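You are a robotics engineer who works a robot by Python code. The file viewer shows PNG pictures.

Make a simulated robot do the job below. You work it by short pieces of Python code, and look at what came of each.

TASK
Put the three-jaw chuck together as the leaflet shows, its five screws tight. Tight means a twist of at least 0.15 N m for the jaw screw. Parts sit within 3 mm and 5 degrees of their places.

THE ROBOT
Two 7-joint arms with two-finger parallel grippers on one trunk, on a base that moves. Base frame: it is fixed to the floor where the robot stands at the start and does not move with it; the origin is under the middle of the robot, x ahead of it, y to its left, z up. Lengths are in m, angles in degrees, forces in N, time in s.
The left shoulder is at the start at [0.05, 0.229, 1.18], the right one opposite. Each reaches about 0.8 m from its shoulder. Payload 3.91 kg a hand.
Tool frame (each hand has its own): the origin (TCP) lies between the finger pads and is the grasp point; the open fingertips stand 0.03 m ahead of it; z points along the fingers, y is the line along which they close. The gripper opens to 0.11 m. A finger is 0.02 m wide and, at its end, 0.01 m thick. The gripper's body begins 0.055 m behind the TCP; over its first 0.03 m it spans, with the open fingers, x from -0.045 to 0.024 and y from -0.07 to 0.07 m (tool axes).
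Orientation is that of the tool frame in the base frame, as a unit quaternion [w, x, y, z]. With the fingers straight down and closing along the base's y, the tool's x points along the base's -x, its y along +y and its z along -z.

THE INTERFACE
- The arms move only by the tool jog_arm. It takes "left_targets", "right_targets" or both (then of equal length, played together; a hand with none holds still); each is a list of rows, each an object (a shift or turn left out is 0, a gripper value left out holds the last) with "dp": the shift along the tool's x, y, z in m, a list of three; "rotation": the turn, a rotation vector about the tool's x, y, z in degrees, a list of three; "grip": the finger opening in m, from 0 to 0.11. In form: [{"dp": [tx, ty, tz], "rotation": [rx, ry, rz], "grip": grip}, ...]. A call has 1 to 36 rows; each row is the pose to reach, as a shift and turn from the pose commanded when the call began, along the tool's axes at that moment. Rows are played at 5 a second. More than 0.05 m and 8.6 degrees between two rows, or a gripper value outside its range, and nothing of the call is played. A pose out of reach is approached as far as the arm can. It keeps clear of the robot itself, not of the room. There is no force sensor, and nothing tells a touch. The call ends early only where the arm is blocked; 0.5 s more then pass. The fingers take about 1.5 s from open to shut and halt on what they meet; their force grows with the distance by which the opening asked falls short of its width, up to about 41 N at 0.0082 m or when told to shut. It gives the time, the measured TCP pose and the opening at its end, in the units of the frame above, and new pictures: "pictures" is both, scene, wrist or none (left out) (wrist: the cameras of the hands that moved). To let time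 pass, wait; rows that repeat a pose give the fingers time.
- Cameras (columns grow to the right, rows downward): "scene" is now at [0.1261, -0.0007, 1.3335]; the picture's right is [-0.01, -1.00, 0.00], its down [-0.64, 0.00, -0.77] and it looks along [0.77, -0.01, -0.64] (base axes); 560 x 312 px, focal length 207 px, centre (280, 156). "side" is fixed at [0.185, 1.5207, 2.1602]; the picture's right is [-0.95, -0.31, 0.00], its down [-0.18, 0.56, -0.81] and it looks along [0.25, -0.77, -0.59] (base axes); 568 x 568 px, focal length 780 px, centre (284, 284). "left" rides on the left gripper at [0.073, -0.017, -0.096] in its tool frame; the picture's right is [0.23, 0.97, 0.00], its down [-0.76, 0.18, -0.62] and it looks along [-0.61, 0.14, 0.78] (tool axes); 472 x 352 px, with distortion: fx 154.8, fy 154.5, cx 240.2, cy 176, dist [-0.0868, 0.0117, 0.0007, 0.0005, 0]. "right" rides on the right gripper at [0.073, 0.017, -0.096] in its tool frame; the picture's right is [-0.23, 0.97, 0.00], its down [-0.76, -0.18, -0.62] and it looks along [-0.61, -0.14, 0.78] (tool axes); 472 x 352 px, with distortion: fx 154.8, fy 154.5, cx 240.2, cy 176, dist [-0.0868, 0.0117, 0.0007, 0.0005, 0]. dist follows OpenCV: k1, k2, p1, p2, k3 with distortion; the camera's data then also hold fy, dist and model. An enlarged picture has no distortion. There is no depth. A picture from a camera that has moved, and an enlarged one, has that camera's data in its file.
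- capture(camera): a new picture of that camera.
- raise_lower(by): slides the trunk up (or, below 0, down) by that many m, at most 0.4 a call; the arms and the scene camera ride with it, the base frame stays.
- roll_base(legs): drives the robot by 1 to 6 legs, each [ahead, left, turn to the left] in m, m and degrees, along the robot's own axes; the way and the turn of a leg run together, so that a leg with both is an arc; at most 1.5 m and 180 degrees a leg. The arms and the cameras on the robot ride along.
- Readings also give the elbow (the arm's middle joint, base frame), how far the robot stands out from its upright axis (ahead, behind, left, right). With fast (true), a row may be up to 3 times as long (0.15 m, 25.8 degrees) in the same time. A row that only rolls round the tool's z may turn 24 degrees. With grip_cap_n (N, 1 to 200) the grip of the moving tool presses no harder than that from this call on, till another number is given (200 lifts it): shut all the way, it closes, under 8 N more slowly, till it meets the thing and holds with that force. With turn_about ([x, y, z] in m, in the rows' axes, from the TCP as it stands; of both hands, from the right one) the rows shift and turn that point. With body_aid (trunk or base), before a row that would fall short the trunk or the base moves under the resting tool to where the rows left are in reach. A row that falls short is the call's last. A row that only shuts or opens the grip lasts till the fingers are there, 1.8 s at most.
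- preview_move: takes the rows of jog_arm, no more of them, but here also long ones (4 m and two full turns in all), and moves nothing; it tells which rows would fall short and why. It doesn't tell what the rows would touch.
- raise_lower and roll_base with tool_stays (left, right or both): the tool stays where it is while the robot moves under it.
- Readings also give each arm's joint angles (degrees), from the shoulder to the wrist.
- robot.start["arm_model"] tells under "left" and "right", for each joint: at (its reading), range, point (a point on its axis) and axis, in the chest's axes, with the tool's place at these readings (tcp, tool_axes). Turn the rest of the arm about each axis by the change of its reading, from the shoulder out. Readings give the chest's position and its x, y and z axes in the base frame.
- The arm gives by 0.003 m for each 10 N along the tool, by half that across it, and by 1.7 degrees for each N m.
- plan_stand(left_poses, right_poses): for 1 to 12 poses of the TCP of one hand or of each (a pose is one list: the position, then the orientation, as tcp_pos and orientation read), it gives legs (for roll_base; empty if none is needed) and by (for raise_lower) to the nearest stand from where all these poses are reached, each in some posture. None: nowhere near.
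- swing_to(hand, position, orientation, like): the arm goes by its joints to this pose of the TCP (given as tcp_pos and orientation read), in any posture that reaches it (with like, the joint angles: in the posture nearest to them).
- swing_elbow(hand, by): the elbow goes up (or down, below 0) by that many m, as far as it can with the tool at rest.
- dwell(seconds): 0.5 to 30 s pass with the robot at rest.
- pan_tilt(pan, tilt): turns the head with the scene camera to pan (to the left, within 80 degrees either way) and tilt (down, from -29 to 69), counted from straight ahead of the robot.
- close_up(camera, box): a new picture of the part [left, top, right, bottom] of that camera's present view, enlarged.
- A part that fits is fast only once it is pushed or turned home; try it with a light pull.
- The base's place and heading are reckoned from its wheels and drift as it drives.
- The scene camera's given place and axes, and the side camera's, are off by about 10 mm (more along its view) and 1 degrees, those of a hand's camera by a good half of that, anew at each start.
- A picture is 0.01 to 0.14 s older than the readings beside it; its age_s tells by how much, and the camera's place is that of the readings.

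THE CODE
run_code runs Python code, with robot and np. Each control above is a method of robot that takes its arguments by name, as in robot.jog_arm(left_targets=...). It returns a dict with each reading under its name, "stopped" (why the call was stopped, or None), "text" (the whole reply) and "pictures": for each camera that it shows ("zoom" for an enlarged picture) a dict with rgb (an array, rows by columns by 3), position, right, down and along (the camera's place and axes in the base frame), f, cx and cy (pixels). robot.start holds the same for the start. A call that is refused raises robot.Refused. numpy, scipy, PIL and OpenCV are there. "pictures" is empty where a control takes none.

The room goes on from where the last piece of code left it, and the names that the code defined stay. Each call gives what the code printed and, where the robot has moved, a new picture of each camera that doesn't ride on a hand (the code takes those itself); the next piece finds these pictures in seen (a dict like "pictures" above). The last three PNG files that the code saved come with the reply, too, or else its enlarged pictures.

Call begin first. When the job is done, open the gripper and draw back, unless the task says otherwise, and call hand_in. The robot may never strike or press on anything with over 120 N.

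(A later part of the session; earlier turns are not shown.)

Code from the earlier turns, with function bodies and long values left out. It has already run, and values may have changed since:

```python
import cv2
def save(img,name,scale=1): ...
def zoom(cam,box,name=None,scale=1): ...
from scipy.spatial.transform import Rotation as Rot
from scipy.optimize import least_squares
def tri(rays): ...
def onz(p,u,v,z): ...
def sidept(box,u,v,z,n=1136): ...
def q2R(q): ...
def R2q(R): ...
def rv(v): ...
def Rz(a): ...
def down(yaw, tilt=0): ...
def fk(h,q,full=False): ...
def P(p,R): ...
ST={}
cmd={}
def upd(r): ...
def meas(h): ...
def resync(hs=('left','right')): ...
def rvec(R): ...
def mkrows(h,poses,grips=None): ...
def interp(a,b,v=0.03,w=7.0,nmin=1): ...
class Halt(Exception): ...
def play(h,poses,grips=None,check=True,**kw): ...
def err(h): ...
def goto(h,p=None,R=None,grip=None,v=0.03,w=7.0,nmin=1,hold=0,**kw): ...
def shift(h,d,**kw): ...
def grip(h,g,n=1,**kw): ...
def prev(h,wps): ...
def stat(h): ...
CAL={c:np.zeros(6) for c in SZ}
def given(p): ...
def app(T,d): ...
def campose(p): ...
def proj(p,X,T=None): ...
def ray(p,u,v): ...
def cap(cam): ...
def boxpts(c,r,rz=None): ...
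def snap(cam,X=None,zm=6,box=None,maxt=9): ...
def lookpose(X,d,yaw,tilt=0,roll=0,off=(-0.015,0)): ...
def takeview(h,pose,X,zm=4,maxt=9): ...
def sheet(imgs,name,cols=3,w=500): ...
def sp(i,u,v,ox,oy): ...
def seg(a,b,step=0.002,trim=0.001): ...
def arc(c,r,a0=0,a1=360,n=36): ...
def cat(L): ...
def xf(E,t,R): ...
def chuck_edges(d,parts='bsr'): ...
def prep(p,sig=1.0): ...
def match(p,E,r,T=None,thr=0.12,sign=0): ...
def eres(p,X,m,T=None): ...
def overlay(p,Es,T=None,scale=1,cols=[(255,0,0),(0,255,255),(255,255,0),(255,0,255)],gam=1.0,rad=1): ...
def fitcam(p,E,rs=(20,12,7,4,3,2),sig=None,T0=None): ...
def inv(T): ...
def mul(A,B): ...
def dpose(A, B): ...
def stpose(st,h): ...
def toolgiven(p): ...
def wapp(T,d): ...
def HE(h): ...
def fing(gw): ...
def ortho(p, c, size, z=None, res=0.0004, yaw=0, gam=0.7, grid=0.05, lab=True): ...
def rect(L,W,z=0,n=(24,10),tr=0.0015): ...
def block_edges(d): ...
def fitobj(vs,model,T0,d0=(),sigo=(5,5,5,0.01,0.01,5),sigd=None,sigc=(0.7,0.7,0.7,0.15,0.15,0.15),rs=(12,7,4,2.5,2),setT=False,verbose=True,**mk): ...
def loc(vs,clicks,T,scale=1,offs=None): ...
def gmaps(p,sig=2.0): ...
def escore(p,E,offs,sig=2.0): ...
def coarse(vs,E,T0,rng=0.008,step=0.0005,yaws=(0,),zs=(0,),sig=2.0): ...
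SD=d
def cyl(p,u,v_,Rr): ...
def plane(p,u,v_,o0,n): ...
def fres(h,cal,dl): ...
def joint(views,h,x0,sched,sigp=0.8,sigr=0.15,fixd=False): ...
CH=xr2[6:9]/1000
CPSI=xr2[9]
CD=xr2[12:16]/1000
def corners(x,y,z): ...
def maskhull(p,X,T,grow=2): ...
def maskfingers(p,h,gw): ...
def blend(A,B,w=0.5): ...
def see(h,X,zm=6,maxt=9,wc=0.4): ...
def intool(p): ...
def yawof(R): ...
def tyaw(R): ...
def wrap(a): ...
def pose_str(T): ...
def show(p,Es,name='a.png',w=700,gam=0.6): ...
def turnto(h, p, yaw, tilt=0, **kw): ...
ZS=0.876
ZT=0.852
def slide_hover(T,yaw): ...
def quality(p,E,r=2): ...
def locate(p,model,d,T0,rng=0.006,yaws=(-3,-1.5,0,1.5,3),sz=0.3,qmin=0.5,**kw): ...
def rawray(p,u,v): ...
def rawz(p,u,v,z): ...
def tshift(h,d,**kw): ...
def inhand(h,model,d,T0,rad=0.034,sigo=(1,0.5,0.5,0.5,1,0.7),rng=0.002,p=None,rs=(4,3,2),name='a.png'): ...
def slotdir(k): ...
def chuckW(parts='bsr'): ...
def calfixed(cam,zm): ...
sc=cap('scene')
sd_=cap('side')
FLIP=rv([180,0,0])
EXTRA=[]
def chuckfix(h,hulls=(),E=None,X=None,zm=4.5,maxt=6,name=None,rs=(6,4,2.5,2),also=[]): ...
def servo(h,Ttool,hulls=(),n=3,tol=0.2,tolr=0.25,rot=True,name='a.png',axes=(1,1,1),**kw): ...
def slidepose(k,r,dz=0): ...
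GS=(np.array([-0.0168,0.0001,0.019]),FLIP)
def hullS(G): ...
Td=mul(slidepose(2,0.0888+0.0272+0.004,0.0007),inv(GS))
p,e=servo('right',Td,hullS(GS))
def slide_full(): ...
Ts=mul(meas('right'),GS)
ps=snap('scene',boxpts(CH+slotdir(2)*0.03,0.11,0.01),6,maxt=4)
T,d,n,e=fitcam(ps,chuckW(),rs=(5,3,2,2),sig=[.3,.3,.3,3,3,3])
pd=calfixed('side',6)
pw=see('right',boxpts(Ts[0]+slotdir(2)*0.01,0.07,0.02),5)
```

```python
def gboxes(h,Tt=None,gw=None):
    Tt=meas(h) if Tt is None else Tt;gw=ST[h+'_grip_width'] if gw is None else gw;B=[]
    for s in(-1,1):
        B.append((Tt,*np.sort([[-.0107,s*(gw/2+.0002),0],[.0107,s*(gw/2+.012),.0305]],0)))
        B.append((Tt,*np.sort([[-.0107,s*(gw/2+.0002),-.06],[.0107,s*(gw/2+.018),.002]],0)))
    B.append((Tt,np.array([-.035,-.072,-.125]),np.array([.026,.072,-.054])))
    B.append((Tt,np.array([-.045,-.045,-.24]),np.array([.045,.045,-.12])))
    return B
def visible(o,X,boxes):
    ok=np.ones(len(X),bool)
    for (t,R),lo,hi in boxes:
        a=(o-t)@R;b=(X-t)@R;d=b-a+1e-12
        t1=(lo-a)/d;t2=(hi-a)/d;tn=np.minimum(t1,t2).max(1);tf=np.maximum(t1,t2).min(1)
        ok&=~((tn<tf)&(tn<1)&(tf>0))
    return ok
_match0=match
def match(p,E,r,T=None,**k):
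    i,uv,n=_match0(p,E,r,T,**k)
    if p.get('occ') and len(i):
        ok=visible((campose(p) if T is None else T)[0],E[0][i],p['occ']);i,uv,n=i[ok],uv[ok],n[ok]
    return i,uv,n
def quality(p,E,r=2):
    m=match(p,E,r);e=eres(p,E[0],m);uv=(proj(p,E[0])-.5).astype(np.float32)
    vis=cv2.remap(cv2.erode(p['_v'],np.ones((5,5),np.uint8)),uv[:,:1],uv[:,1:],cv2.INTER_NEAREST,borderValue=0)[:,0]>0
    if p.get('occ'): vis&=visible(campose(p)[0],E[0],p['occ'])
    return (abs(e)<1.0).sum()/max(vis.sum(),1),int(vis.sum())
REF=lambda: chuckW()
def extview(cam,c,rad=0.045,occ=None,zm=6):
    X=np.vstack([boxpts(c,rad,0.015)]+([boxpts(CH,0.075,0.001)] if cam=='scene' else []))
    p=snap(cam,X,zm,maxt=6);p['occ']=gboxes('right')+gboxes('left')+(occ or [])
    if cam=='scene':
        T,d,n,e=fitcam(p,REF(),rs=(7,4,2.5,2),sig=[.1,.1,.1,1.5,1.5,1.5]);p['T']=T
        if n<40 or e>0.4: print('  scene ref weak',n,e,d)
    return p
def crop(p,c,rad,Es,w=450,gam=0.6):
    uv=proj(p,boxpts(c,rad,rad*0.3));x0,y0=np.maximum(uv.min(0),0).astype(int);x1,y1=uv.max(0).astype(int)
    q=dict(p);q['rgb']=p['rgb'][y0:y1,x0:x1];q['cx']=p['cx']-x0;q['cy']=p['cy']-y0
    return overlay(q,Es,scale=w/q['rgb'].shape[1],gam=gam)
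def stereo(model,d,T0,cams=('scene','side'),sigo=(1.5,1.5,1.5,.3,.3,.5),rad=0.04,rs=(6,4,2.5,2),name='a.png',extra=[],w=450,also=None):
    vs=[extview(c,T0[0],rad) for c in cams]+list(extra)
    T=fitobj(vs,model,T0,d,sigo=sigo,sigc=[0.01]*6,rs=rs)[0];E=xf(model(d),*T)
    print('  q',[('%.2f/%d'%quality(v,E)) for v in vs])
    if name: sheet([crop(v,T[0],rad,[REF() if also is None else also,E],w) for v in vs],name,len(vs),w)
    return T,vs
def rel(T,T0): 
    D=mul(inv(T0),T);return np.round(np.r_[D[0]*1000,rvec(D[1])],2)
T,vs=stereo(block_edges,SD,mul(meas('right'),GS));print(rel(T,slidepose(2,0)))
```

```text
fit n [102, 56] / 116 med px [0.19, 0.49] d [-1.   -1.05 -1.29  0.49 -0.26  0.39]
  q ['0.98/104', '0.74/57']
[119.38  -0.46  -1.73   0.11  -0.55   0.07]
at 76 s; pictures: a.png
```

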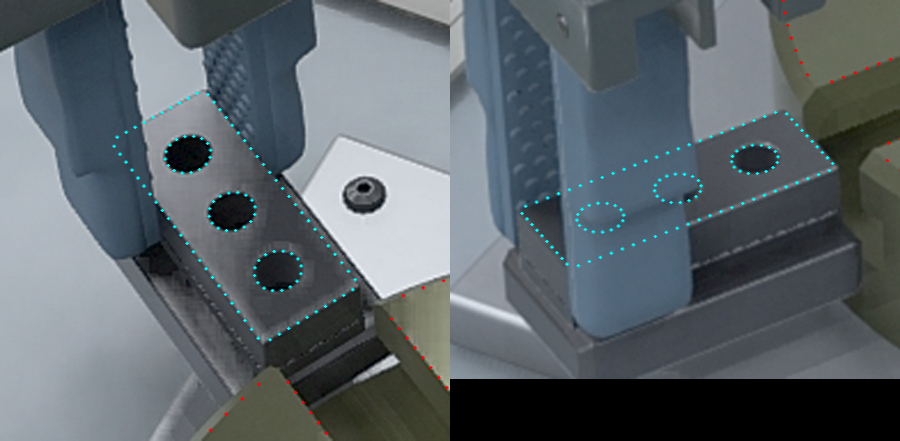

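```python
def correct(h,T,Td,gain=1.0,rgain=0.7,**kw):
    # move the hand so that the held part goes from T to Td
    dr=rvec(Td[1]@T[1].T)*rgain;R=rv(dr);p0,R0=cmd[h]
    return goto(h,T[0]+R@(p0-T[0])+(Td[0]-T[0])*gain,R@R0,hold=1,**kw)
def align_slide(k,r,n=4,dz=0.0005,cams=('scene','side'),T=None,G=None):
    G=GS if G is None else G
    Td=slidepose(k,r,dz)
    for i in range(n):
        T,vs=stereo(block_edges,SD,mul(meas('right'),G) if T is None else T,cams);e=rel(T,Td);print(e)
        if abs(e[1])<0.2 and abs(e[2])<0.3 and abs(e[3:]).max()<0.6 and abs(e[0])<1.0: break
        if i<n-1:
            correct('right',T,Td);T=(Td[0],blend(T,Td,0.7)[1])
    return T
correct('right',T,slidepose(2,0.119,0.0005))
T=align_slide(2,0.119,T=slidepose(2,0.119,0.0005));stat('right')
```

```text
fit n [103, 56] / 116 med px [0.18, 0.52] d [-0.66 -0.07 -0.09  0.54 -0.27  0.2 ]
  q ['0.99/103', '0.65/57']
[-0.47  0.46 -0.09  0.13 -0.59  0.2 ]
  fit n [95, 54] / 116 med px [0.11, 0.63] d [ 0.56  0.42  0.35 -0.02 -0.02  0.  ]
  q ['0.99/95', '0.67/55']
[ 0.68 -0.16  0.35  0.01 -0.18  0.06]
  fit n [96, 54] / 116 med px [0.1, 0.59] d [-0.26  0.18  0.63  0.11 -0.1  -0.03]
  q ['0.99/96', '0.67/55']
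[-0.03  0.32  0.63 -0.   -0.21 -0.01]
  fit n [103, 57] / 116 med px [0.16, 0.66] d [-0.09  0.23 -0.35 -0.09  0.19  0.28]
  q ['0.99/103', '0.65/57']
[ 0.12  0.22 -0.35  0.08  0.13  0.27]
right p [0.828  0.0997 0.9228] err [0.64 0.05 0.38] [-0.05 -0.25  0.09] g 0.0201 q [76.9, -2.3, -84.8, 67.8, -103.8, 91.2, 34.7] el [0.7801, -0.1942, 1.1168] t 78.7
at 79 s; pictures: scene, side, a.png
```

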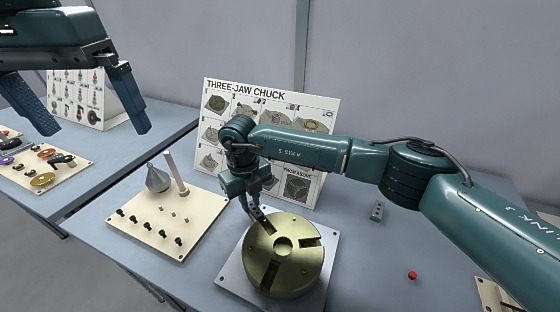

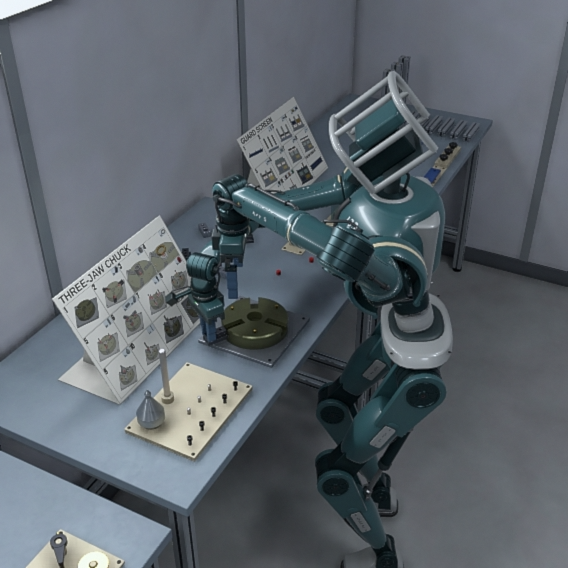

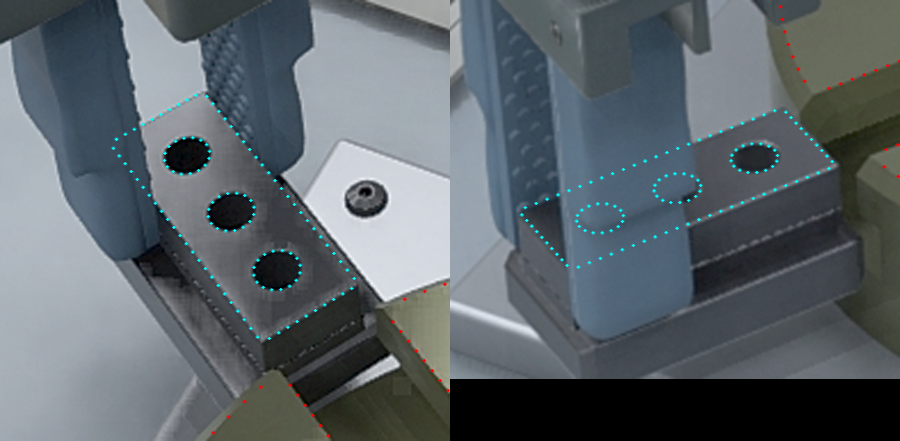

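```python
def feed(k,T,steps,cams=('scene','side'),dz=0.0005):
    for r in steps:
        cur=rel(T,slidepose(k,0))[0]/1000
        shift('right',slotdir(k)*(r-cur),v=0.002,hold=1)
        Tg=(T[0]+slotdir(k)*(r-cur),T[1])
        T,vs=stereo(block_edges,SD,Tg,cams,rs=(8,5,2.5,2));e=rel(T,slidepose(k,r,dz));print(r,e,np.round(err('right')[0],1))
        if e[0]>1.6: print('lagging');break
    return T
shift('right',[0,0,0.0003])
T=feed(2,T,[0.1135,0.109])
```

```text
fit n [103, 57] / 116 med px [0.16, 0.65] d [ 0.33 -0.42  0.37  0.03  0.08 -0.05]
  q ['1.00/103', '0.68/57']
0.1135 [-0.12 -0.31  0.02  0.16  0.15  0.22] [0.6 0.2 0.6]
  fit n [103, 58] / 116 med px [0.12, 0.53] d [ 0.03  0.48 -0.01 -0.04  0.02  0.02]
  q ['0.99/103', '0.74/58']
0.109 [ 0.39 -0.02  0.01  0.15  0.2   0.24] [ 0.6 -0.3 -0.4]
at 81 s; pictures: scene, side, a.png
```

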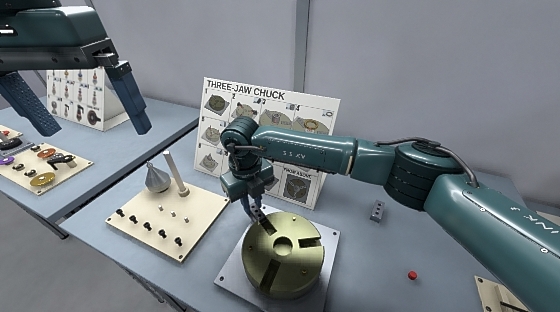

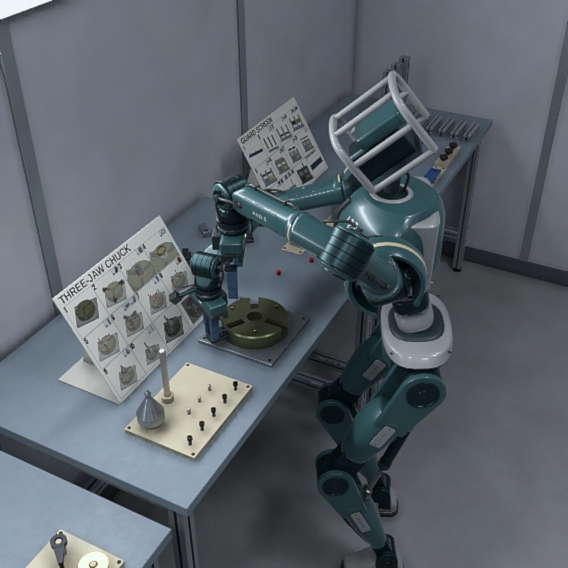

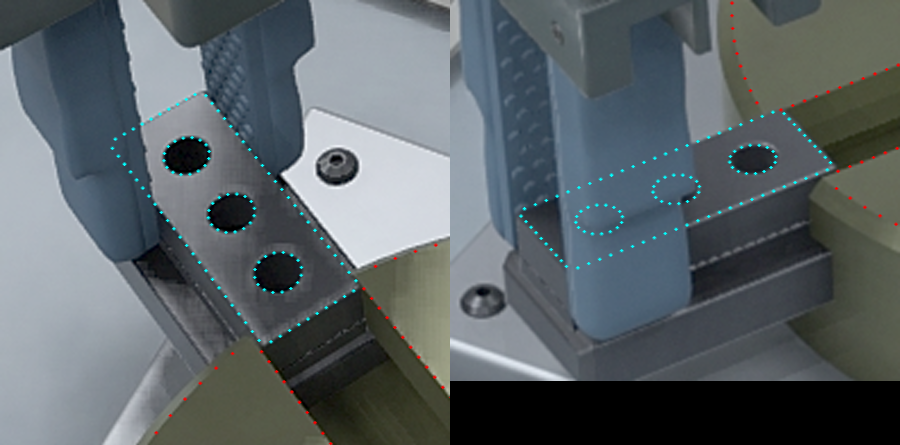

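```python
T=feed(2,T,[0.097,0.0835])
def push_slide(k,T,yaw,cams=('scene','side'),over=0.0015):
    grip('right',0.034,2)
    T,vs=stereo(block_edges,SD,T,cams,name=None);e=rel(T,slidepose(k,0));print('released',e)
    r0=e[0]/1000+0.0272+0.010
    turnto('right',CH+slotdir(k)*(r0+0.006)+[0,0,0.020],yaw,v=0.012)
    grip('right',0.0,2)
    turnto('right',CH+slotdir(k)*(0.0985+0.003)+[0,0,0.020],yaw,v=0.004)
    T,vs=stereo(block_edges,SD,slidepose(k,0.0643),cams,rs=(8,5,2.5,2),name=None);e=rel(T,slidepose(k,0));print('near',e,np.round(err('right')[0],1))
    shift('right',-slotdir(k)*(e[0]/1000-0.0613+over),v=0.0015,hold=2)
    T,vs=stereo(block_edges,SD,slidepose(k,0.0613),cams,name=None);e=rel(T,slidepose(k,0));print('pushed',e,np.round(err('right')[0],1))
    shift('right',slotdir(k)*0.012,v=0.006);shift('right',[0,0,0.05],hold=1)
    T,vs=stereo(block_edges,SD,slidepose(k,0.0613),cams);e=rel(T,slidepose(k,0));print('final',e)
    return T
if rel(T,slidepose(2,0))[0]<86: T=push_slide(2,T,CPSI-120)
```

```text
fit n [94, 54] / 116 med px [0.15, 0.47] d [-0.31 -0.37  0.22 -0.08 -0.11 -0.14]
  q ['0.96/94', '0.89/54']
0.097 [-0.48 -0.01  0.23  0.02  0.19  0.1 ] [-0.8 -0.3  0.1]
  fit n [103, 56] / 116 med px [0.21, 0.51] d [-0.54  0.23  0.39  0.15  0.15  0.04]
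  q ['0.99/103', '0.93/56']
0.0835 [-0.17  0.56  0.61  0.24  0.17  0.14] [ 0.8  0.6 -0.2]
  fit n [115, 57] / 116 med px [0.28, 0.4] d [-0.25 -0.61  0.04  0.81 -0.08 -0.38]
  q ['0.96/115', '0.89/57']
released [82.7   0.36  1.16  0.69 -0.5  -0.24]
  fit n [106, 94] / 116 med px [0.22, 0.42] d [ 0.24 -0.03  0.49 -0.14 -0.26 -0.31]
  q ['0.97/106', '0.96/94']
near [64.43 -0.21  0.49 -0.28 -0.06 -0.31] [ 0.7 -1.3 -0.3]
  fit n [116, 97] / 116 med px [0.26, 0.47] d [ 1.32  1.2   0.82  0.28 -0.48 -0.21]
  q ['0.98/116', '0.95/97']
pushed [63.07 -0.25  0.82 -0.19 -0.52 -0.21] [2.6 3.1 1.4]
  fit n [116, 116] / 116 med px [0.24, 0.3] d [ 1.66  1.32  0.38 -0.25 -0.61 -0.07]
  q ['0.99/116', '0.86/116']
final [63.37 -0.43  0.38 -0.63 -0.2  -0.07]
at 91 s; pictures: scene, side, a.png
```

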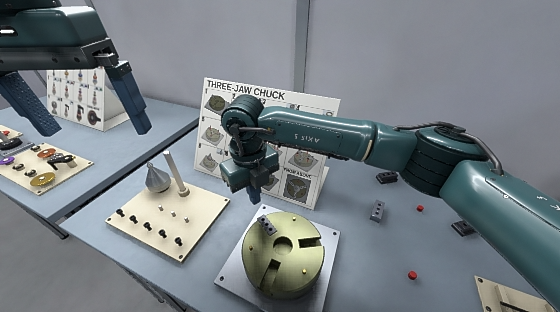

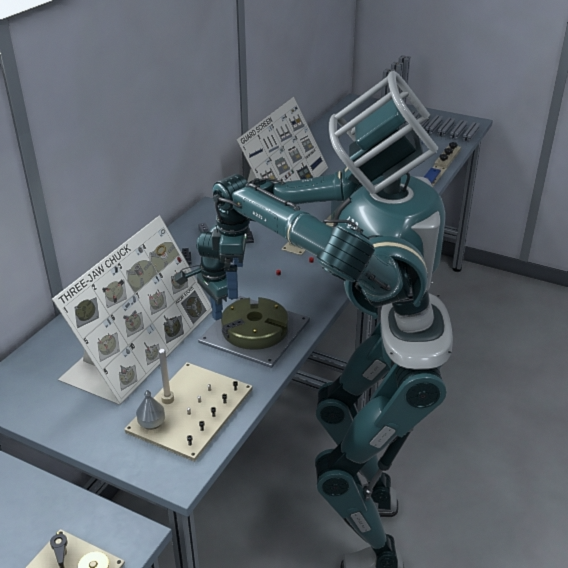

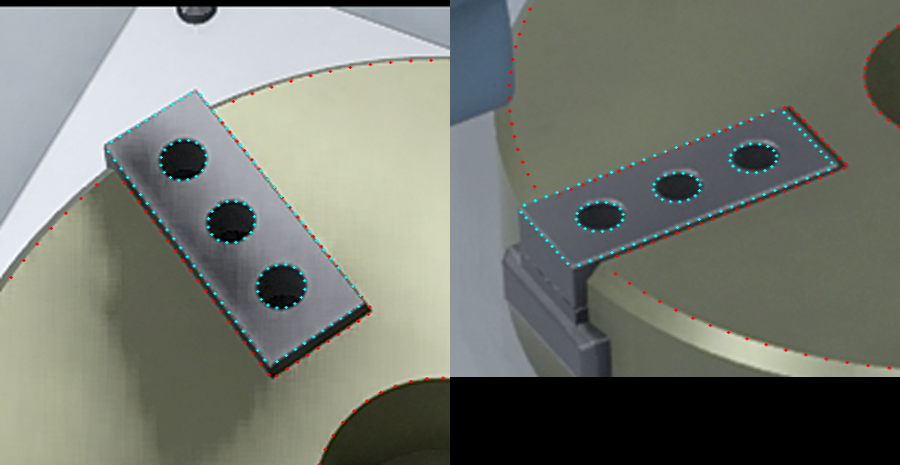

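```python
RS=0.0632
def slide_pick(T,yaw,sg=-1,off=0.017):
    # sg=+1: hold the camera-side end; -1: the end away from the camera
    def ax(yaw): return sg*np.array([np.cos(np.radians(yaw+180)),np.sin(np.radians(yaw+180)),0])
    turnto('right',T[0]+ax(yaw)*off+[0,0,0.10],yaw,grip=0.046)
    turnto('right',T[0]+ax(yaw)*off+[0,0,0.05],yaw,v=0.02)
    p=see('right',boxpts(T[0],0.042,0.004));T=locate(p,block_edges,SD,T,rng=0.012)
    yaw=yaw+((yawof(T[1])-yaw+90)%180-90)
    turnto('right',T[0]+ax(yaw)*off+[0,0,0.045],yaw)
    turnto('right',np.r_[(T[0]+ax(yaw)*off)[:2],ZS+0.03-0.011],yaw,v=0.01)
    p=see('right',boxpts(T[0],0.034,0.004));T=locate(p,block_edges,SD,T,rng=0.003,yaws=(-.5,0,.5),sz=0.7);G0=mul(inv(p['tool']),T);print('in tool',pose_str(G0))
    tshift('right',[0,G0[0][1],0]);print('grip',grip('right',0.0,2))
    shift('right',[0,0,0.015],v=0.008);shift('right',[0,0,0.08],hold=1);stat('right')
    G0=(np.array([G0[0][0],0,G0[0][2]]),FLIP)
    return inhand('right',block_edges,SD,G0,name='b.png')
turnto('right',[0.78,0.0,0.99],-110,grip=0.046);turnto('right',[0.84,-0.22,0.99],-80)
G=slide_pick((np.array([1.0635,-0.2693,ZS]),Rz(115.2)),-64.8)
```

```text
coarse 0.6 [-6.  -0.5  0. ] 0
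  fit n [113] / 116 med px [0.39] d [ 0.03 -0.49 -0.48  0.    0.   -0.11]
  quality 0.78 of 116
  coarse 0.53 [0. 1. 0.] -0.5
  fit n [112] / 116 med px [0.44] d [ 0.12 -0.36 -0.13  0.    0.    0.4 ]
  quality 0.78 of 116
in tool p=[18.1   1.03 18.92] yaw=0.18 tilt=[ 0.08 -0.03]
grip 0.0202
right p [ 1.0637 -0.2867  0.9881] err [-1.97 -1.45 -1.9 ] [0.06 0.1  0.07] g 0.0202 q [83.9, 39.1, -77.5, 53.3, -98.9, 94.1, -86.6] el [0.7898, -0.4128, 1.1622] t 103.4
  coarse 0.45 [-0.5  0.5  0. ] 0
  fit n [89] / 116 med px [0.14] d [-0.01 -0.24  0.16  0.28  0.76 -0.02]
  inhand [17.59  0.26 19.08] rot [ 0.28  0.76 -0.02] q 0.86 91
at 103 s; pictures: scene, side, b.png
```

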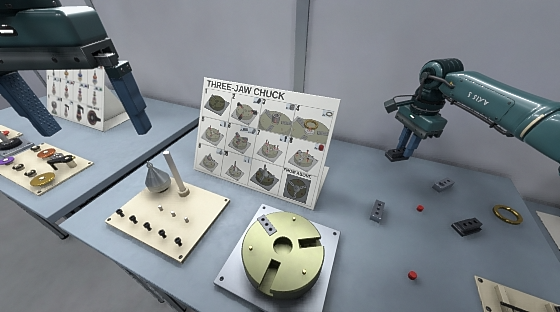

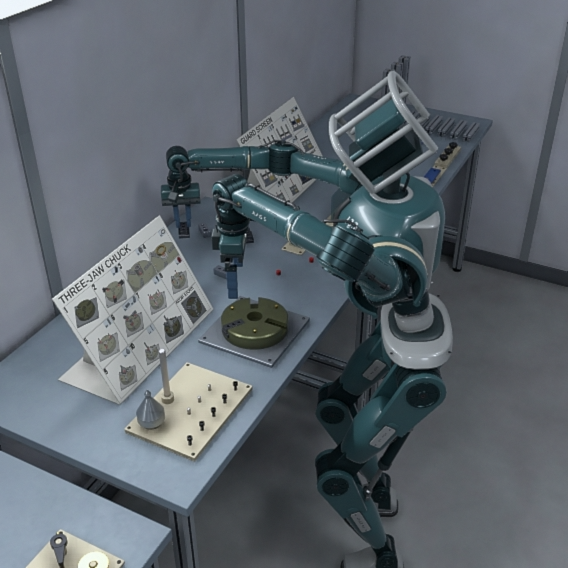

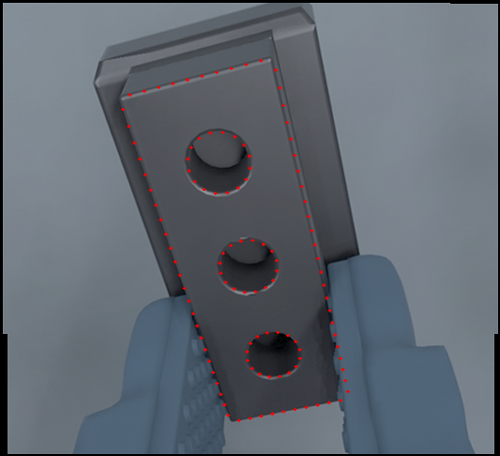

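```python
GS=(np.array([0.0177,0.0001,0.019]),FLIP@Rz(180))
turnto('right',[0.85,-0.2,0.99],CPSI-60)
Td=mul(slidepose(1,0.1205,0.0018),inv(GS));print(Td[0],tyaw(Td[1]))
goto('right',Td[0]+[0,0,0.06],Td[1]);goto('right',Td[0],Td[1],v=0.015,hold=1);stat('right')
def wristview(h,c,rad=0.05,hulls=(),E=None):
    p=see(h,np.vstack([boxpts(c,rad,0.004),boxpts(CH,0.06,0.001)]),5,maxt=6)
    q=dict(p);q['_v']=p['_v'].copy()
    for H_ in hulls: maskhull(q,H_,HE(h),3)
    E=REF() if E is None else E
    T,d,n,e=fitcam(q,E,rs=(7,4,2.5,2),sig=[.15,.15,.15,1,1,1]);p['T']=T;p['tool']=mul(T,inv(HE(h)))
    print('  wrist ref n=%d med=%.2f'%(n,e),np.round(dpose(cmd[h],p['tool']),2));return p
pw=wristview('right',CH+slotdir(1)*0.11,hulls=hullS(GS));print('by wrist',rel(mul(pw['tool'],GS),slidepose(1,0)))
T,vs=stereo(block_edges,SD,mul(pw['tool'],GS),extra=[pw],rad=0.05);print(rel(T,slidepose(1,0)))
```

```text
[ 0.7877 -0.1354  0.9227] -69.72885653716786
right p [ 0.7872 -0.1359  0.9225] err [-0.51 -0.53 -0.24] [-0.16 -0.03  0.19] g 0.0202 q [72.0, 43.4, -84.1, 119.9, -104.5, 90.9, -19.4] el [0.7718, -0.4366, 1.1129] t 108.3
  wrist ref n=91 med=0.06 [-1.38 -0.95 -0.88 -0.08  0.1   0.1 ]
by wrist [120.93  -1.7    0.9   -0.12  -0.04   0.1 ]
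  fit n [84, 106, 89] / 116 med px [0.29, 0.62, 0.22] d [ 0.16 -0.52 -1.22 -0.37 -0.1   0.11]
  q ['0.98/84', '0.89/107', '0.96/89']
[121.47  -1.72  -0.32  -0.16  -0.43   0.21]
at 108 s; pictures: scene, side, a.png
```

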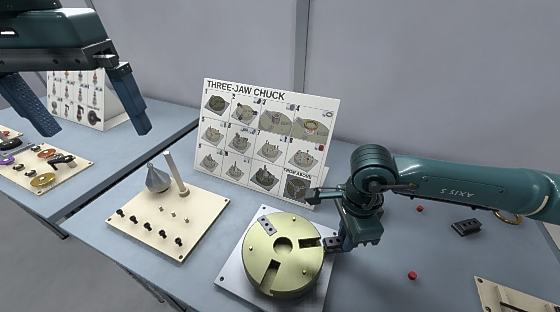

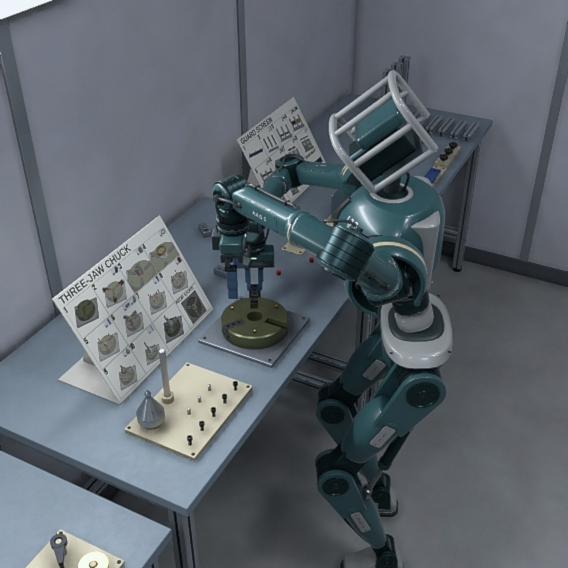

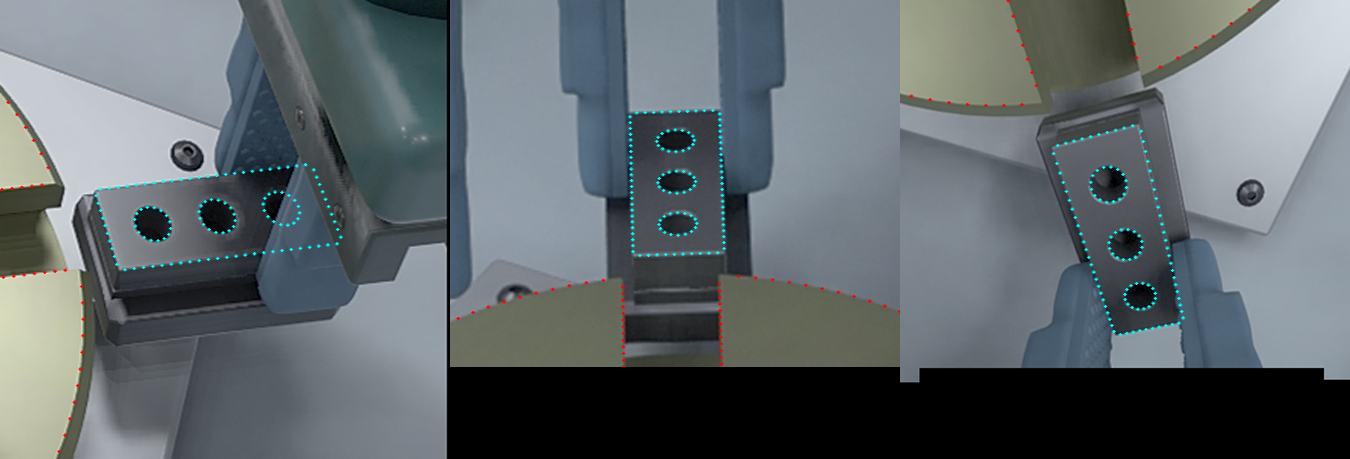

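```python
def push_slide(k,T,yaw,cams=('scene','side'),over=0.002):
    grip('right',0.034,2)
    e=rel(T,slidepose(k,0));r0=e[0]/1000+0.029+0.010
    turnto('right',CH+slotdir(k)*(r0+0.006)+[0,0,0.020],yaw,v=0.012)
    grip('right',0.0,2)
    turnto('right',CH+slotdir(k)*(RS+0.0372+0.002)+[0,0,0.020],yaw,v=0.004)
    T,vs=stereo(block_edges,SD,slidepose(k,RS+0.002,0.0004),cams,rs=(8,5,2.5,2),name=None);e=rel(T,slidepose(k,0));print('near',e,np.round(err('right')[0],1))
    shift('right',-slotdir(k)*(e[0]/1000-RS+over+0.001),v=0.0015,hold=2)
    print('lag',np.round(err('right')[0]@slotdir(k),1))
    shift('right',slotdir(k)*0.012,v=0.006);shift('right',[0,0,0.06],hold=1)
    T,vs=stereo(block_edges,SD,slidepose(k,RS),cams);e=rel(T,slidepose(k,0));print('final',e)
    return T
Td=slidepose(1,0.1205,0.0008);correct('right',T,Td)
T=align_slide(1,0.1205,n=3,dz=0.0008,T=Td)
T=feed(1,T,[0.115,0.109],dz=0.0008)
if rel(T,slidepose(1,0))[0]<110.5:
    T=feed(1,T,[0.097,0.084],dz=0.0008)
    if rel(T,slidepose(1,0))[0]<86: T=push_slide(1,T,CPSI-60)
```

```text
fit n [85, 106] / 116 med px [0.19, 0.42] d [ 0.32 -0.03  0.4  -0.41 -0.   -0.05]
  q ['0.98/85', '0.79/107']
[ 0.14  0.29  0.4  -0.14 -0.39 -0.05]
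  fit n [83, 106] / 116 med px [0.15, 0.4] d [ 0.6  -0.23 -0.84 -0.3   0.02  0.  ]
  q ['1.00/83', '0.79/107']
[ 0.42  0.48 -0.84 -0.17 -0.39 -0.01]
  fit n [80, 107] / 116 med px [0.15, 0.31] d [-0.78  0.5   0.54  0.05 -0.05 -0.1 ]
  q ['0.99/80', '0.82/107']
[-0.74 -0.56  0.54  0.01 -0.09 -0.1 ]
  fit n [77, 106] / 116 med px [0.15, 0.36] d [ 0.62 -0.21 -0.32 -0.1  -0.06 -0.07]
  q ['0.99/77', '0.80/106']
0.115 [ 0.41 -0.05  0.22  0.03 -0.2  -0.17] [-1.7 -0.1  0.5]
  fit n [82, 107] / 116 med px [0.18, 0.36] d [ 0.62  0.03 -0.23  0.01 -0.01  0.17]
  q ['0.99/82', '0.79/107']
0.109 [ 0.19  0.55 -0.01  0.05 -0.19 -0.  ] [ 0.1 -0.  -1.6]
  fit n [75, 106] / 116 med px [0.2, 0.26] d [-0.15  0.19 -0.03  0.05 -0.18 -0.08]
  q ['1.00/75', '0.88/106']
0.097 [-0.23  0.47 -0.04  0.23 -0.2  -0.09] [-0.9  0.1 -1.2]
  fit n [70, 106] / 116 med px [0.2, 0.24] d [-0.12  0.15 -0.05  0.06 -0.26 -0.11]
  q ['0.99/70', '0.80/106']
0.084 [-0.18  0.41 -0.09  0.5  -0.24 -0.2 ] [-1.4  0.7 -1.7]
  fit n [106, 106] / 116 med px [0.17, 0.26] d [ 0.05  0.96  0.01 -0.32 -0.39 -0.34]
  q ['0.99/106', '0.93/106']
near [64.32  0.38  0.41  0.26 -0.43 -0.34] [0.3 0.7 0.7]
lag 3.0
  fit n [116, 116] / 116 med px [0.14, 0.22] d [ 0.29  0.25  0.5  -0.52 -0.41 -0.45]
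  q ['0.95/116', '0.98/116']
final [63.07  0.35  0.5   0.2  -0.63 -0.45]
at 123 s; pictures: scene, side, a.png
```

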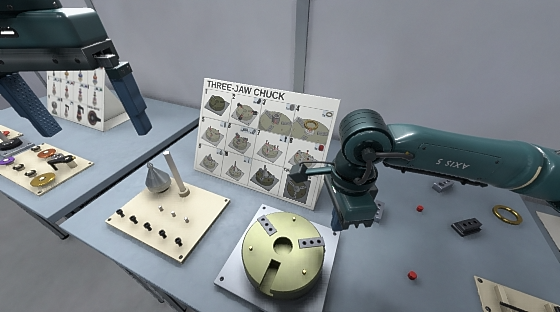

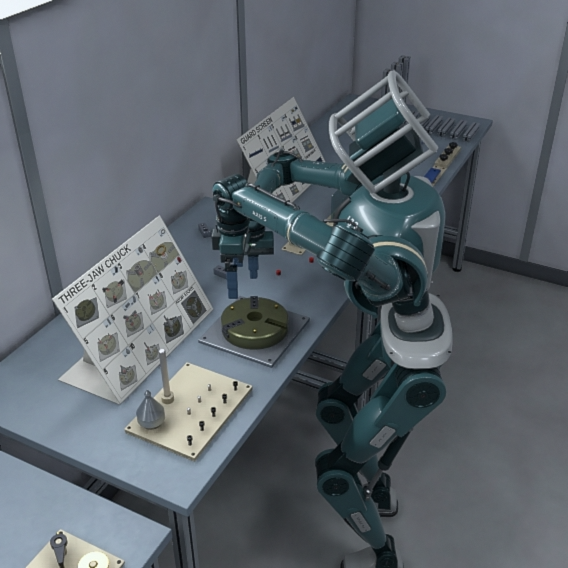

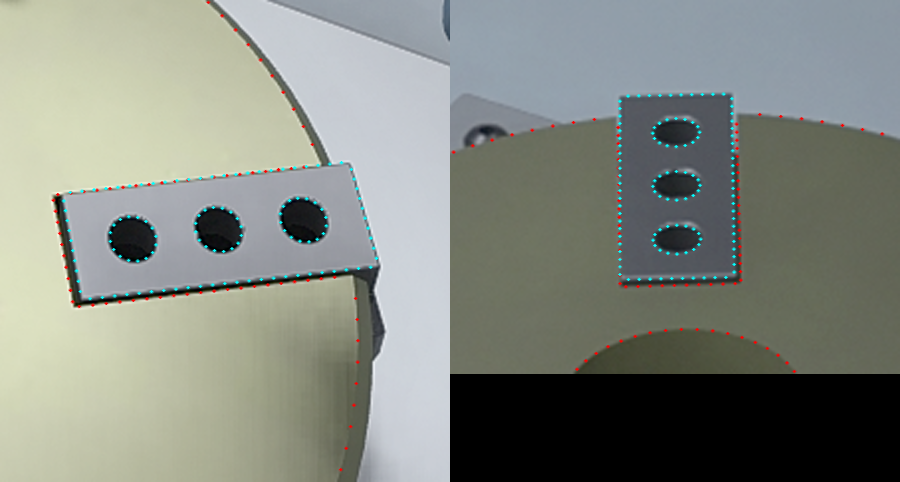

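```python
SLT={1:T}
def ref_edges(open_slots=(0,),bore=True):
    rb,ri,hw,rt=CD;L=[arc([0,0,0],rb,n=48)] if bore else []
    for k in range(3):
        R=Rz(180+120*k)
        if k in open_slots: L+=[xf(seg([ri,-hw,0],[ri,hw,0],10),0,R),xf(seg([ri,hw,0],[rt-0.003,hw,0],20),0,R),xf(seg([ri,-hw,0],[rt-0.003,-hw,0],20),0,R)]
        L.append(xf(arc([0,0,0],rt,12,108,40),0,R))
    return xf(cat(L),CH,Rz(CPSI))
REF=lambda: ref_edges((0,))
turnto('right',[0.85,-0.3,0.99],-61.5,grip=0.046)
G=slide_pick((np.array([0.921,-0.441,ZS]),Rz(118.5)),-61.5)
GS=(np.array([G[0][0],0.0001,G[0][2]]),FLIP@Rz(180))
Td=mul(slidepose(0,0.1205,0.0025),inv(GS));print(Td[0],tyaw(Td[1]))
print(prev('right',[(np.array([0.8,-0.2,1.0]),down(-110)),(np.array([0.7,-0.05,1.0]),down(-170)),(Td[0]+[0,0,0.07],Td[1]),Td]))
```

```text
coarse 0.63 [-2.5  1.5  0. ] 0
  fit n [115] / 116 med px [0.37] d [ 0.08 -0.19 -0.59  0.    0.    0.03]
  quality 0.88 of 116
  coarse 0.6 [ 1.  -0.5  0. ] 0
  fit n [114] / 116 med px [0.44] d [-0.13  0.14  0.17  0.    0.   -0.18]
  quality 0.81 of 116
in tool p=[16.5  -0.2  19.34] yaw=0.08 tilt=[0.05 0.1 ]
grip 0.0205
right p [ 0.9264 -0.4557  0.9884] err [-0.12 -0.97 -1.6 ] [ 0.04 -0.16 -0.13] g 0.0205 q [70.5, 79.4, -69.1, 92.3, -93.5, 91.7, -90.8] el [0.6512, -0.5772, 1.1708] t 133.0
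  coarse 0.51 [0.5 0.5 0. ] 0
  fit n [89] / 116 med px [0.18] d [ 0.15 -0.16 -0.33  0.42  0.94  0.07]
  inhand [17.16  0.34 19.01] rot [0.42 0.94 0.07] q 0.88 91
[0.6043 0.0177 0.9235] 170.2711434628321
every row is in reach
at 133 s; pictures: scene, side, b.png
```

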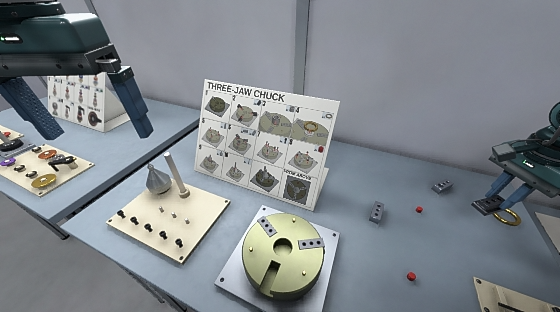

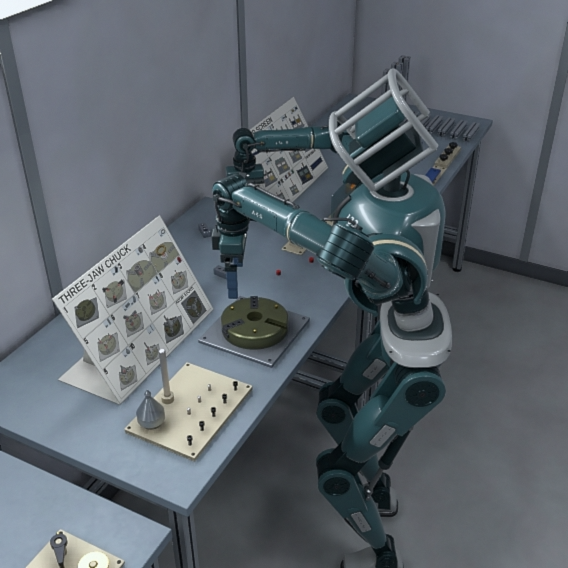

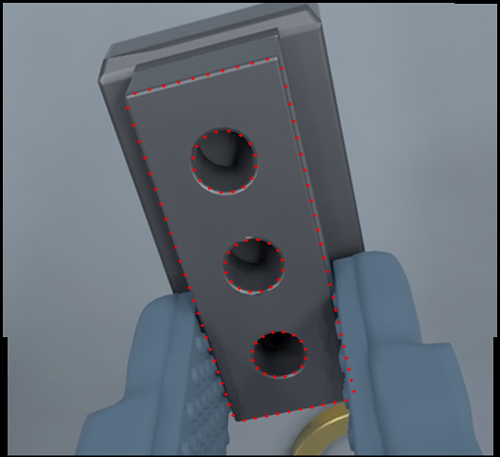

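```python
turnto('right',[0.8,-0.2,1.0],-110);turnto('right',[0.7,-0.05,1.0],-170);turnto('right',Td[0]+[0,0,0.07],CPSI-180);stat('right')
goto('right',Td[0],Td[1],v=0.015,hold=1);stat('right')
pw=wristview('right',CH+slotdir(0)*0.11,hulls=hullS(GS));print('by wrist',rel(mul(pw['tool'],GS),slidepose(0,0)))
T,vs=stereo(block_edges,SD,mul(pw['tool'],GS),cams=('side',),extra=[pw],rad=0.05);print(rel(T,slidepose(0,0)))
```

```text
right p [0.6065 0.0179 0.9921] err [ 2.24  0.23 -1.35] [ 0.22 -0.13 -0.26] g 0.0205 q [79.9, 1.7, -85.2, 120.1, -96.7, 98.8, 142.6] el [0.7902, -0.2107, 1.1403] t 138.9
right p [0.6045 0.0166 0.9227] err [ 0.24 -1.07 -0.75] [ 0.12  0.1  -0.03] g 0.0205 q [73.8, 3.0, -94.7, 118.5, -106.9, 92.8, 140.8] el [0.7874, -0.2247, 1.1021] t 140.3
  wrist ref n=80 med=0.28 [-1.35  1.13 -4.54 -1.55 -2.78 -0.59]
by wrist [121.05  -0.36  -1.11   1.06   3.    -0.59]
  fit n [39, 90] / 116 med px [0.95, 0.37] d [ 0.14 -0.39  0.29 -0.09 -0.52 -0.44]
  q ['0.40/58', '0.88/89']
[120.84  -0.    -0.82   1.06   3.53  -1.03]
at 140 s; pictures: scene, side, a.png
```

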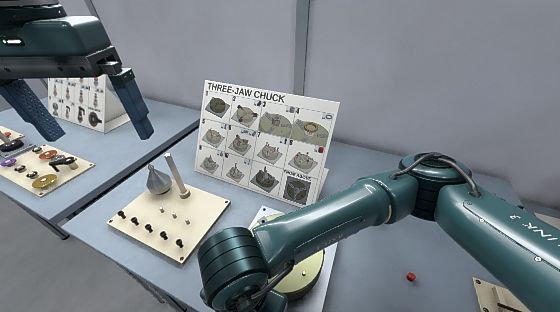

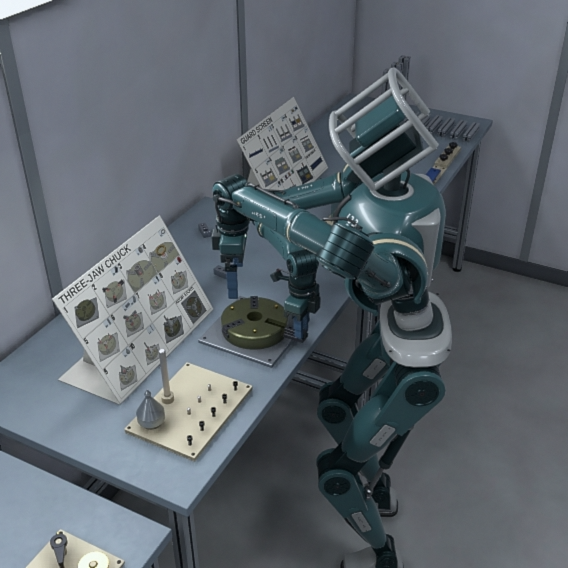

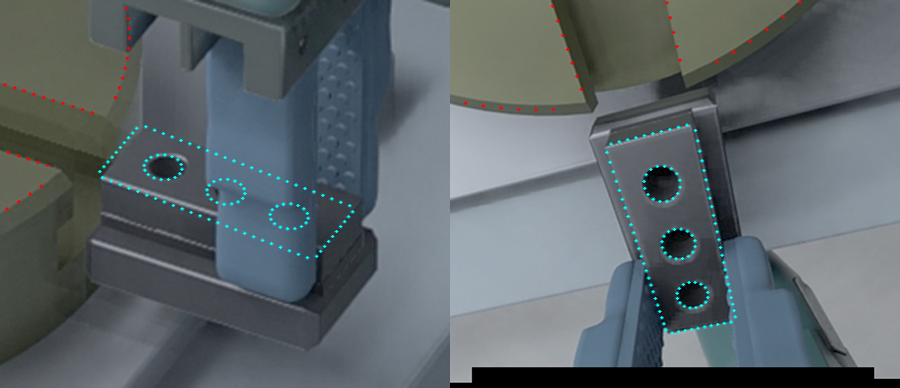

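```python
def fitcam(p,E,rs=(20,12,7,4,3,2),sig=None,T0=None,wt=0.6):
    T0=campose(p) if T0 is None else T0;d=np.zeros(6)
    sig=np.array([1,1,1,5,5,5.]) if sig is None else np.array(sig,float)
    for r in rs:
        m=match(p,E,r,app(T0,d));s=max(0.4,r/4)
        def f(x):
            e=eres(p,E[0],m,app(T0,x));return np.r_[wt*np.sign(e)*np.sqrt(np.log1p((e/s)**2)),x/sig]
        d=least_squares(f,d,max_nfev=20).x
    e=eres(p,E[0],m,app(T0,d));return app(T0,d),d,len(e),float(np.median(abs(e))) if len(e) else 9
def refit(p,E,rng=0.003,sig=(.12,.12,.12,1,1,1),rs=(4,2.5,2)):
    g=np.arange(-rng,rng+1e-9,0.0003);offs=np.array([[a,b,0] for a in g for b in g])
    if '_v' in p:
        uv=(proj(p,E[0])-.5).astype(np.float32);ok=cv2.remap(p['_v'],uv[:,:1],uv[:,1:],cv2.INTER_NEAREST,borderValue=0)[:,0]>0
    else: ok=np.ones(len(E[0]),bool)
    if p.get('occ'): ok&=visible(campose(p)[0],E[0],p['occ'])
    sc=escore(p,(E[0][ok],E[1][ok]),offs,1.3)*np.exp(-0.05*(offs**2).sum(1)/rng**2);o=offs[sc.argmax()]
    T0=campose(p);return fitcam(p,E,rs=rs,sig=sig,T0=(T0[0]-o,T0[1]))
def wristview(h,c,rad=0.05,hulls=(),E=None,zm=5):
    p=see(h,np.vstack([boxpts(c,rad,0.004),boxpts(CH,0.06,0.001)]),zm,maxt=6)
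    q=dict(p);q['_v']=p['_v'].copy()
    for H_ in hulls: maskhull(q,H_,HE(h),3)
    E=REF() if E is None else E
    T,d,n,e=refit(q,E);p['T']=T;p['tool']=mul(T,inv(HE(h)))
    print('  wrist ref n=%d med=%.2f'%(n,e),np.round(dpose(cmd[h],p['tool']),2));return p
pw=wristview('right',CH+slotdir(0)*0.11,hulls=hullS(GS));print('by wrist',rel(mul(pw['tool'],GS),slidepose(0,0)))
T,vs=stereo(block_edges,SD,mul(pw['tool'],GS),cams=('side',),extra=[pw],rad=0.05);print(rel(T,slidepose(0,0)))
show(pw,[REF()],'b.png',700)
```

```text
wrist ref n=93 med=0.07 [-1.01 -0.14 -0.25  0.13  0.01 -0.05]
by wrist [121.48   0.28   2.24  -0.12  -0.03  -0.05]
  fit n [48, 89] / 116 med px [0.52, 0.29] d [-0.56  0.19 -1.68 -0.16  0.74  0.26]
  q ['0.70/57', '1.01/89']
[122.06   0.19   0.56   0.16  -0.73   0.21]
at 140 s; pictures: a.png, b.png
```

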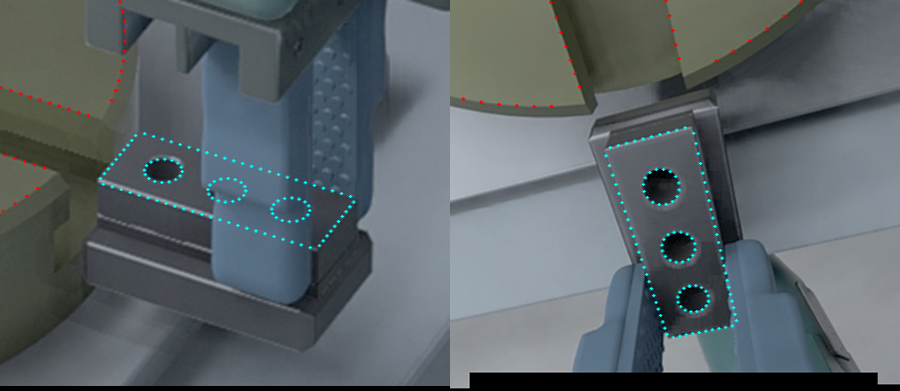

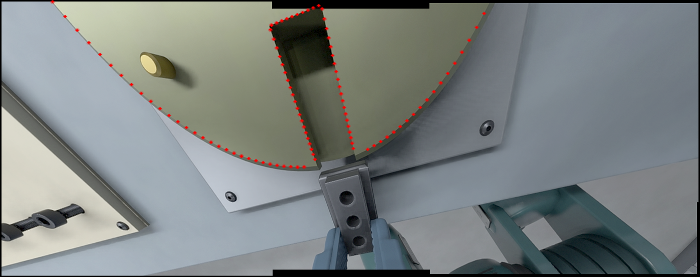

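```python
_stereo0=stereo
def stereo(model,d,T0,cams=('scene','side'),**kw):
    ex=[wristview(c,T0[0],hulls=HULL.get(c,())) for c in cams if c in('left','right')]
    return _stereo0(model,d,T0,[c for c in cams if c in('scene','side')],extra=ex+list(kw.pop('extra',[])),**kw)
HULL={'right':hullS(GS)}
cams=('side','right')
correct('right',T,slidepose(0,0.121,0.0008),rgain=0.5)
T=align_slide(0,0.121,n=2,dz=0.0008,T=slidepose(0,0.121,0.0008),cams=cams)
T=feed(0,T,[0.115,0.109],cams,dz=0.0008)
if rel(T,slidepose(0,0))[0]<110.5:
    T=feed(0,T,[0.097,0.084],cams,dz=0.0008)
    HULL['right']=[]
    if rel(T,slidepose(0,0))[0]<86: T=push_slide(0,T,CPSI-180,cams)
```

```text
wrist ref n=97 med=0.06 [-1.02  0.12 -0.45 -0.1  -0.11  0.05]
  fit n [47, 90] / 116 med px [0.57, 0.26] d [ 0.07  0.22 -0.11 -0.23  0.38  0.18]
  q ['0.67/58', '1.01/89']
[-0.03 -0.23 -0.11  0.29 -0.34  0.18]
  wrist ref n=97 med=0.07 [-0.75  0.35 -0.5  -0.24  0.12  0.12]
  fit n [47, 90] / 116 med px [0.55, 0.26] d [ 0.2   0.17 -0.07 -0.26  0.28  0.08]
  q ['0.69/58', '1.01/89']
[-0.16 -0.2  -0.07  0.39 -0.33  0.14]
  wrist ref n=99 med=0.07 [-0.64  0.68 -0.74 -0.25  0.06  0.11]
  fit n [49, 90] / 116 med px [0.57, 0.24] d [ 0.14  0.32 -0.17 -0.33  0.01  0.  ]
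  q ['0.76/58', '1.01/89']
0.115 [-0.09 -0.54 -0.24  0.71 -0.29  0.14] [-0.2  0.2 -1.6]
  wrist ref n=102 med=0.08 [-0.74  0.28 -0.36  0.12 -0.04  0.11]
  fit n [49, 90] / 116 med px [0.41, 0.27] d [-0.03 -0.24  0.39 -0.18 -0.07 -0.08]
  q ['0.79/58', '1.01/89']
0.109 [-0.01 -0.3   0.15  0.88 -0.19  0.06] [ 0.8 -1.4 -0. ]
  wrist ref n=98 med=0.11 [-0.76  0.23 -0.34  0.18 -0.02  0.09]
  fit n [50, 90] / 116 med px [0.49, 0.36] d [-0.05 -0.03  0.02  0.02  0.09 -0.14]
  q ['0.81/58', '0.98/89']
0.097 [ 0.04 -0.26  0.17  0.88 -0.28 -0.08] [-0.  -0.  -0.4]
  wrist ref n=106 med=0.14 [-1.23  0.21 -0.22  0.14  0.04  0.14]
  fit n [51, 90] / 116 med px [0.53, 0.3] d [-0.53 -0.01  0.08  0.05  0.26 -0.  ]
  q ['0.81/58', '0.98/89']
0.084 [ 0.52 -0.17  0.26  0.87 -0.54 -0.08] [-0.4 -0.6 -1.5]
  wrist ref n=130 med=0.17 [-1.3   0.39 -0.17  0.19 -0.09  0.01]
  fit n [93, 101] / 116 med px [0.41, 0.45] d [-0.68  0.24  0.01 -0.86  0.1  -0.14]
  q ['1.00/93', '0.79/101']
near [65.91 -0.12  0.41  0.86  0.05 -0.14] [-0.5  0.6 -0.3]
lag 3.1
  wrist ref n=124 med=0.11 [-1.15  1.43  1.1  -0.12  0.03  0.01]
  fit n [116, 116] / 116 med px [0.34, 0.31] d [ 0.07 -0.06  0.54 -0.81  0.06  0.22]
  q ['1.00/116', '0.83/116']
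final [63.12  0.04  0.54  0.81  0.08  0.22]
at 155 s; pictures: scene, side, a.png
```

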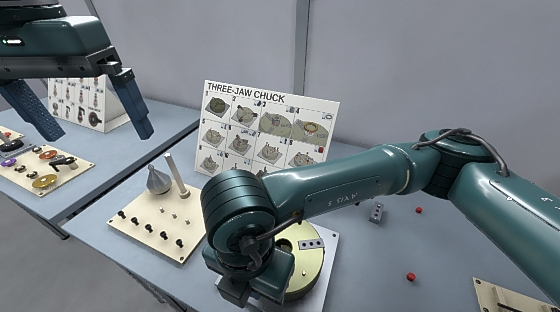

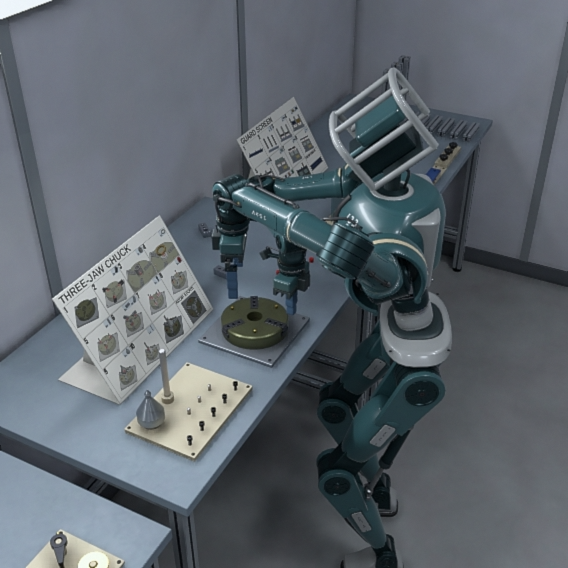

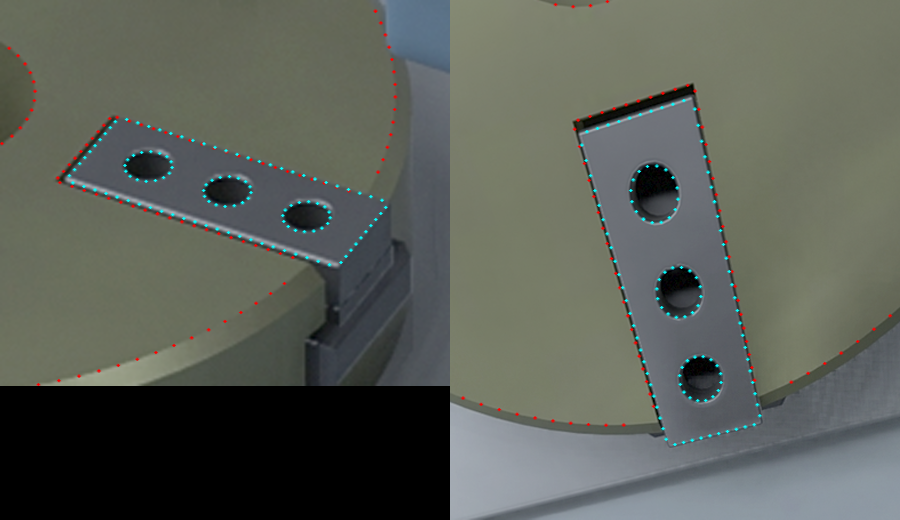

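```python
SLT[0]=T
turnto('right',[0.72,-0.08,1.0],-150,grip=0.085);turnto('right',[0.82,-0.25,1.0],-70)
RG=np.array([0.985,-0.556,0.859])
turnto('right',[0.95,-0.52,0.97],-40);stat('right')
r1=see('right',boxpts(RG,0.05,0.005));
turnto('right',[0.985,-0.52,0.93],-90,tilt=15);stat('right')
r2=see('right',boxpts(RG,0.045,0.005));
turnto('right',[1.04,-0.42,0.96],-55);stat('right')
j1=see('right',boxpts([1.06,-0.43,0.87],0.045,0.01))
sheet([ortho(r1,RG,0.1,res=0.0002,grid=0.02),(255*(r2['rgb']/255.)**.7).astype(np.uint8),ortho(j1,[1.06,-0.43,0.873],0.1,res=0.0002,grid=0.02)],'a.png',3,500)
save(r2['rgb'],'b.png',2)
```

```text
right p [ 0.9491 -0.518   0.9681] err [-0.9  2.  -1.9] [-0.07  0.15  0.12] g 0.0842 q [74.5, 78.5, -77.1, 77.8, -92.5, 87.2, -125.8] el [0.6568, -0.5713, 1.1735] t 161.6
right p [ 0.9869 -0.5192  0.9302] err [1.9 0.8 0.2] [-0.03 -0.12 -0.31] g 0.0842 q [76.3, 68.8, -84.8, 71.6, -106.6, 86.0, -70.0] el [0.6971, -0.5459, 1.1579] t 163.4
right p [ 1.0396 -0.4204  0.9616] err [-0.4 -0.4  1.6] [ 0.1  -0.05 -0.13] g 0.0842 q [80.0, 55.7, -80.0, 58.2, -95.6, 88.5, -107.5] el [0.7485, -0.4929, 1.1607] t 165.1
at 165 s; pictures: scene, side, a.png, b.png
```

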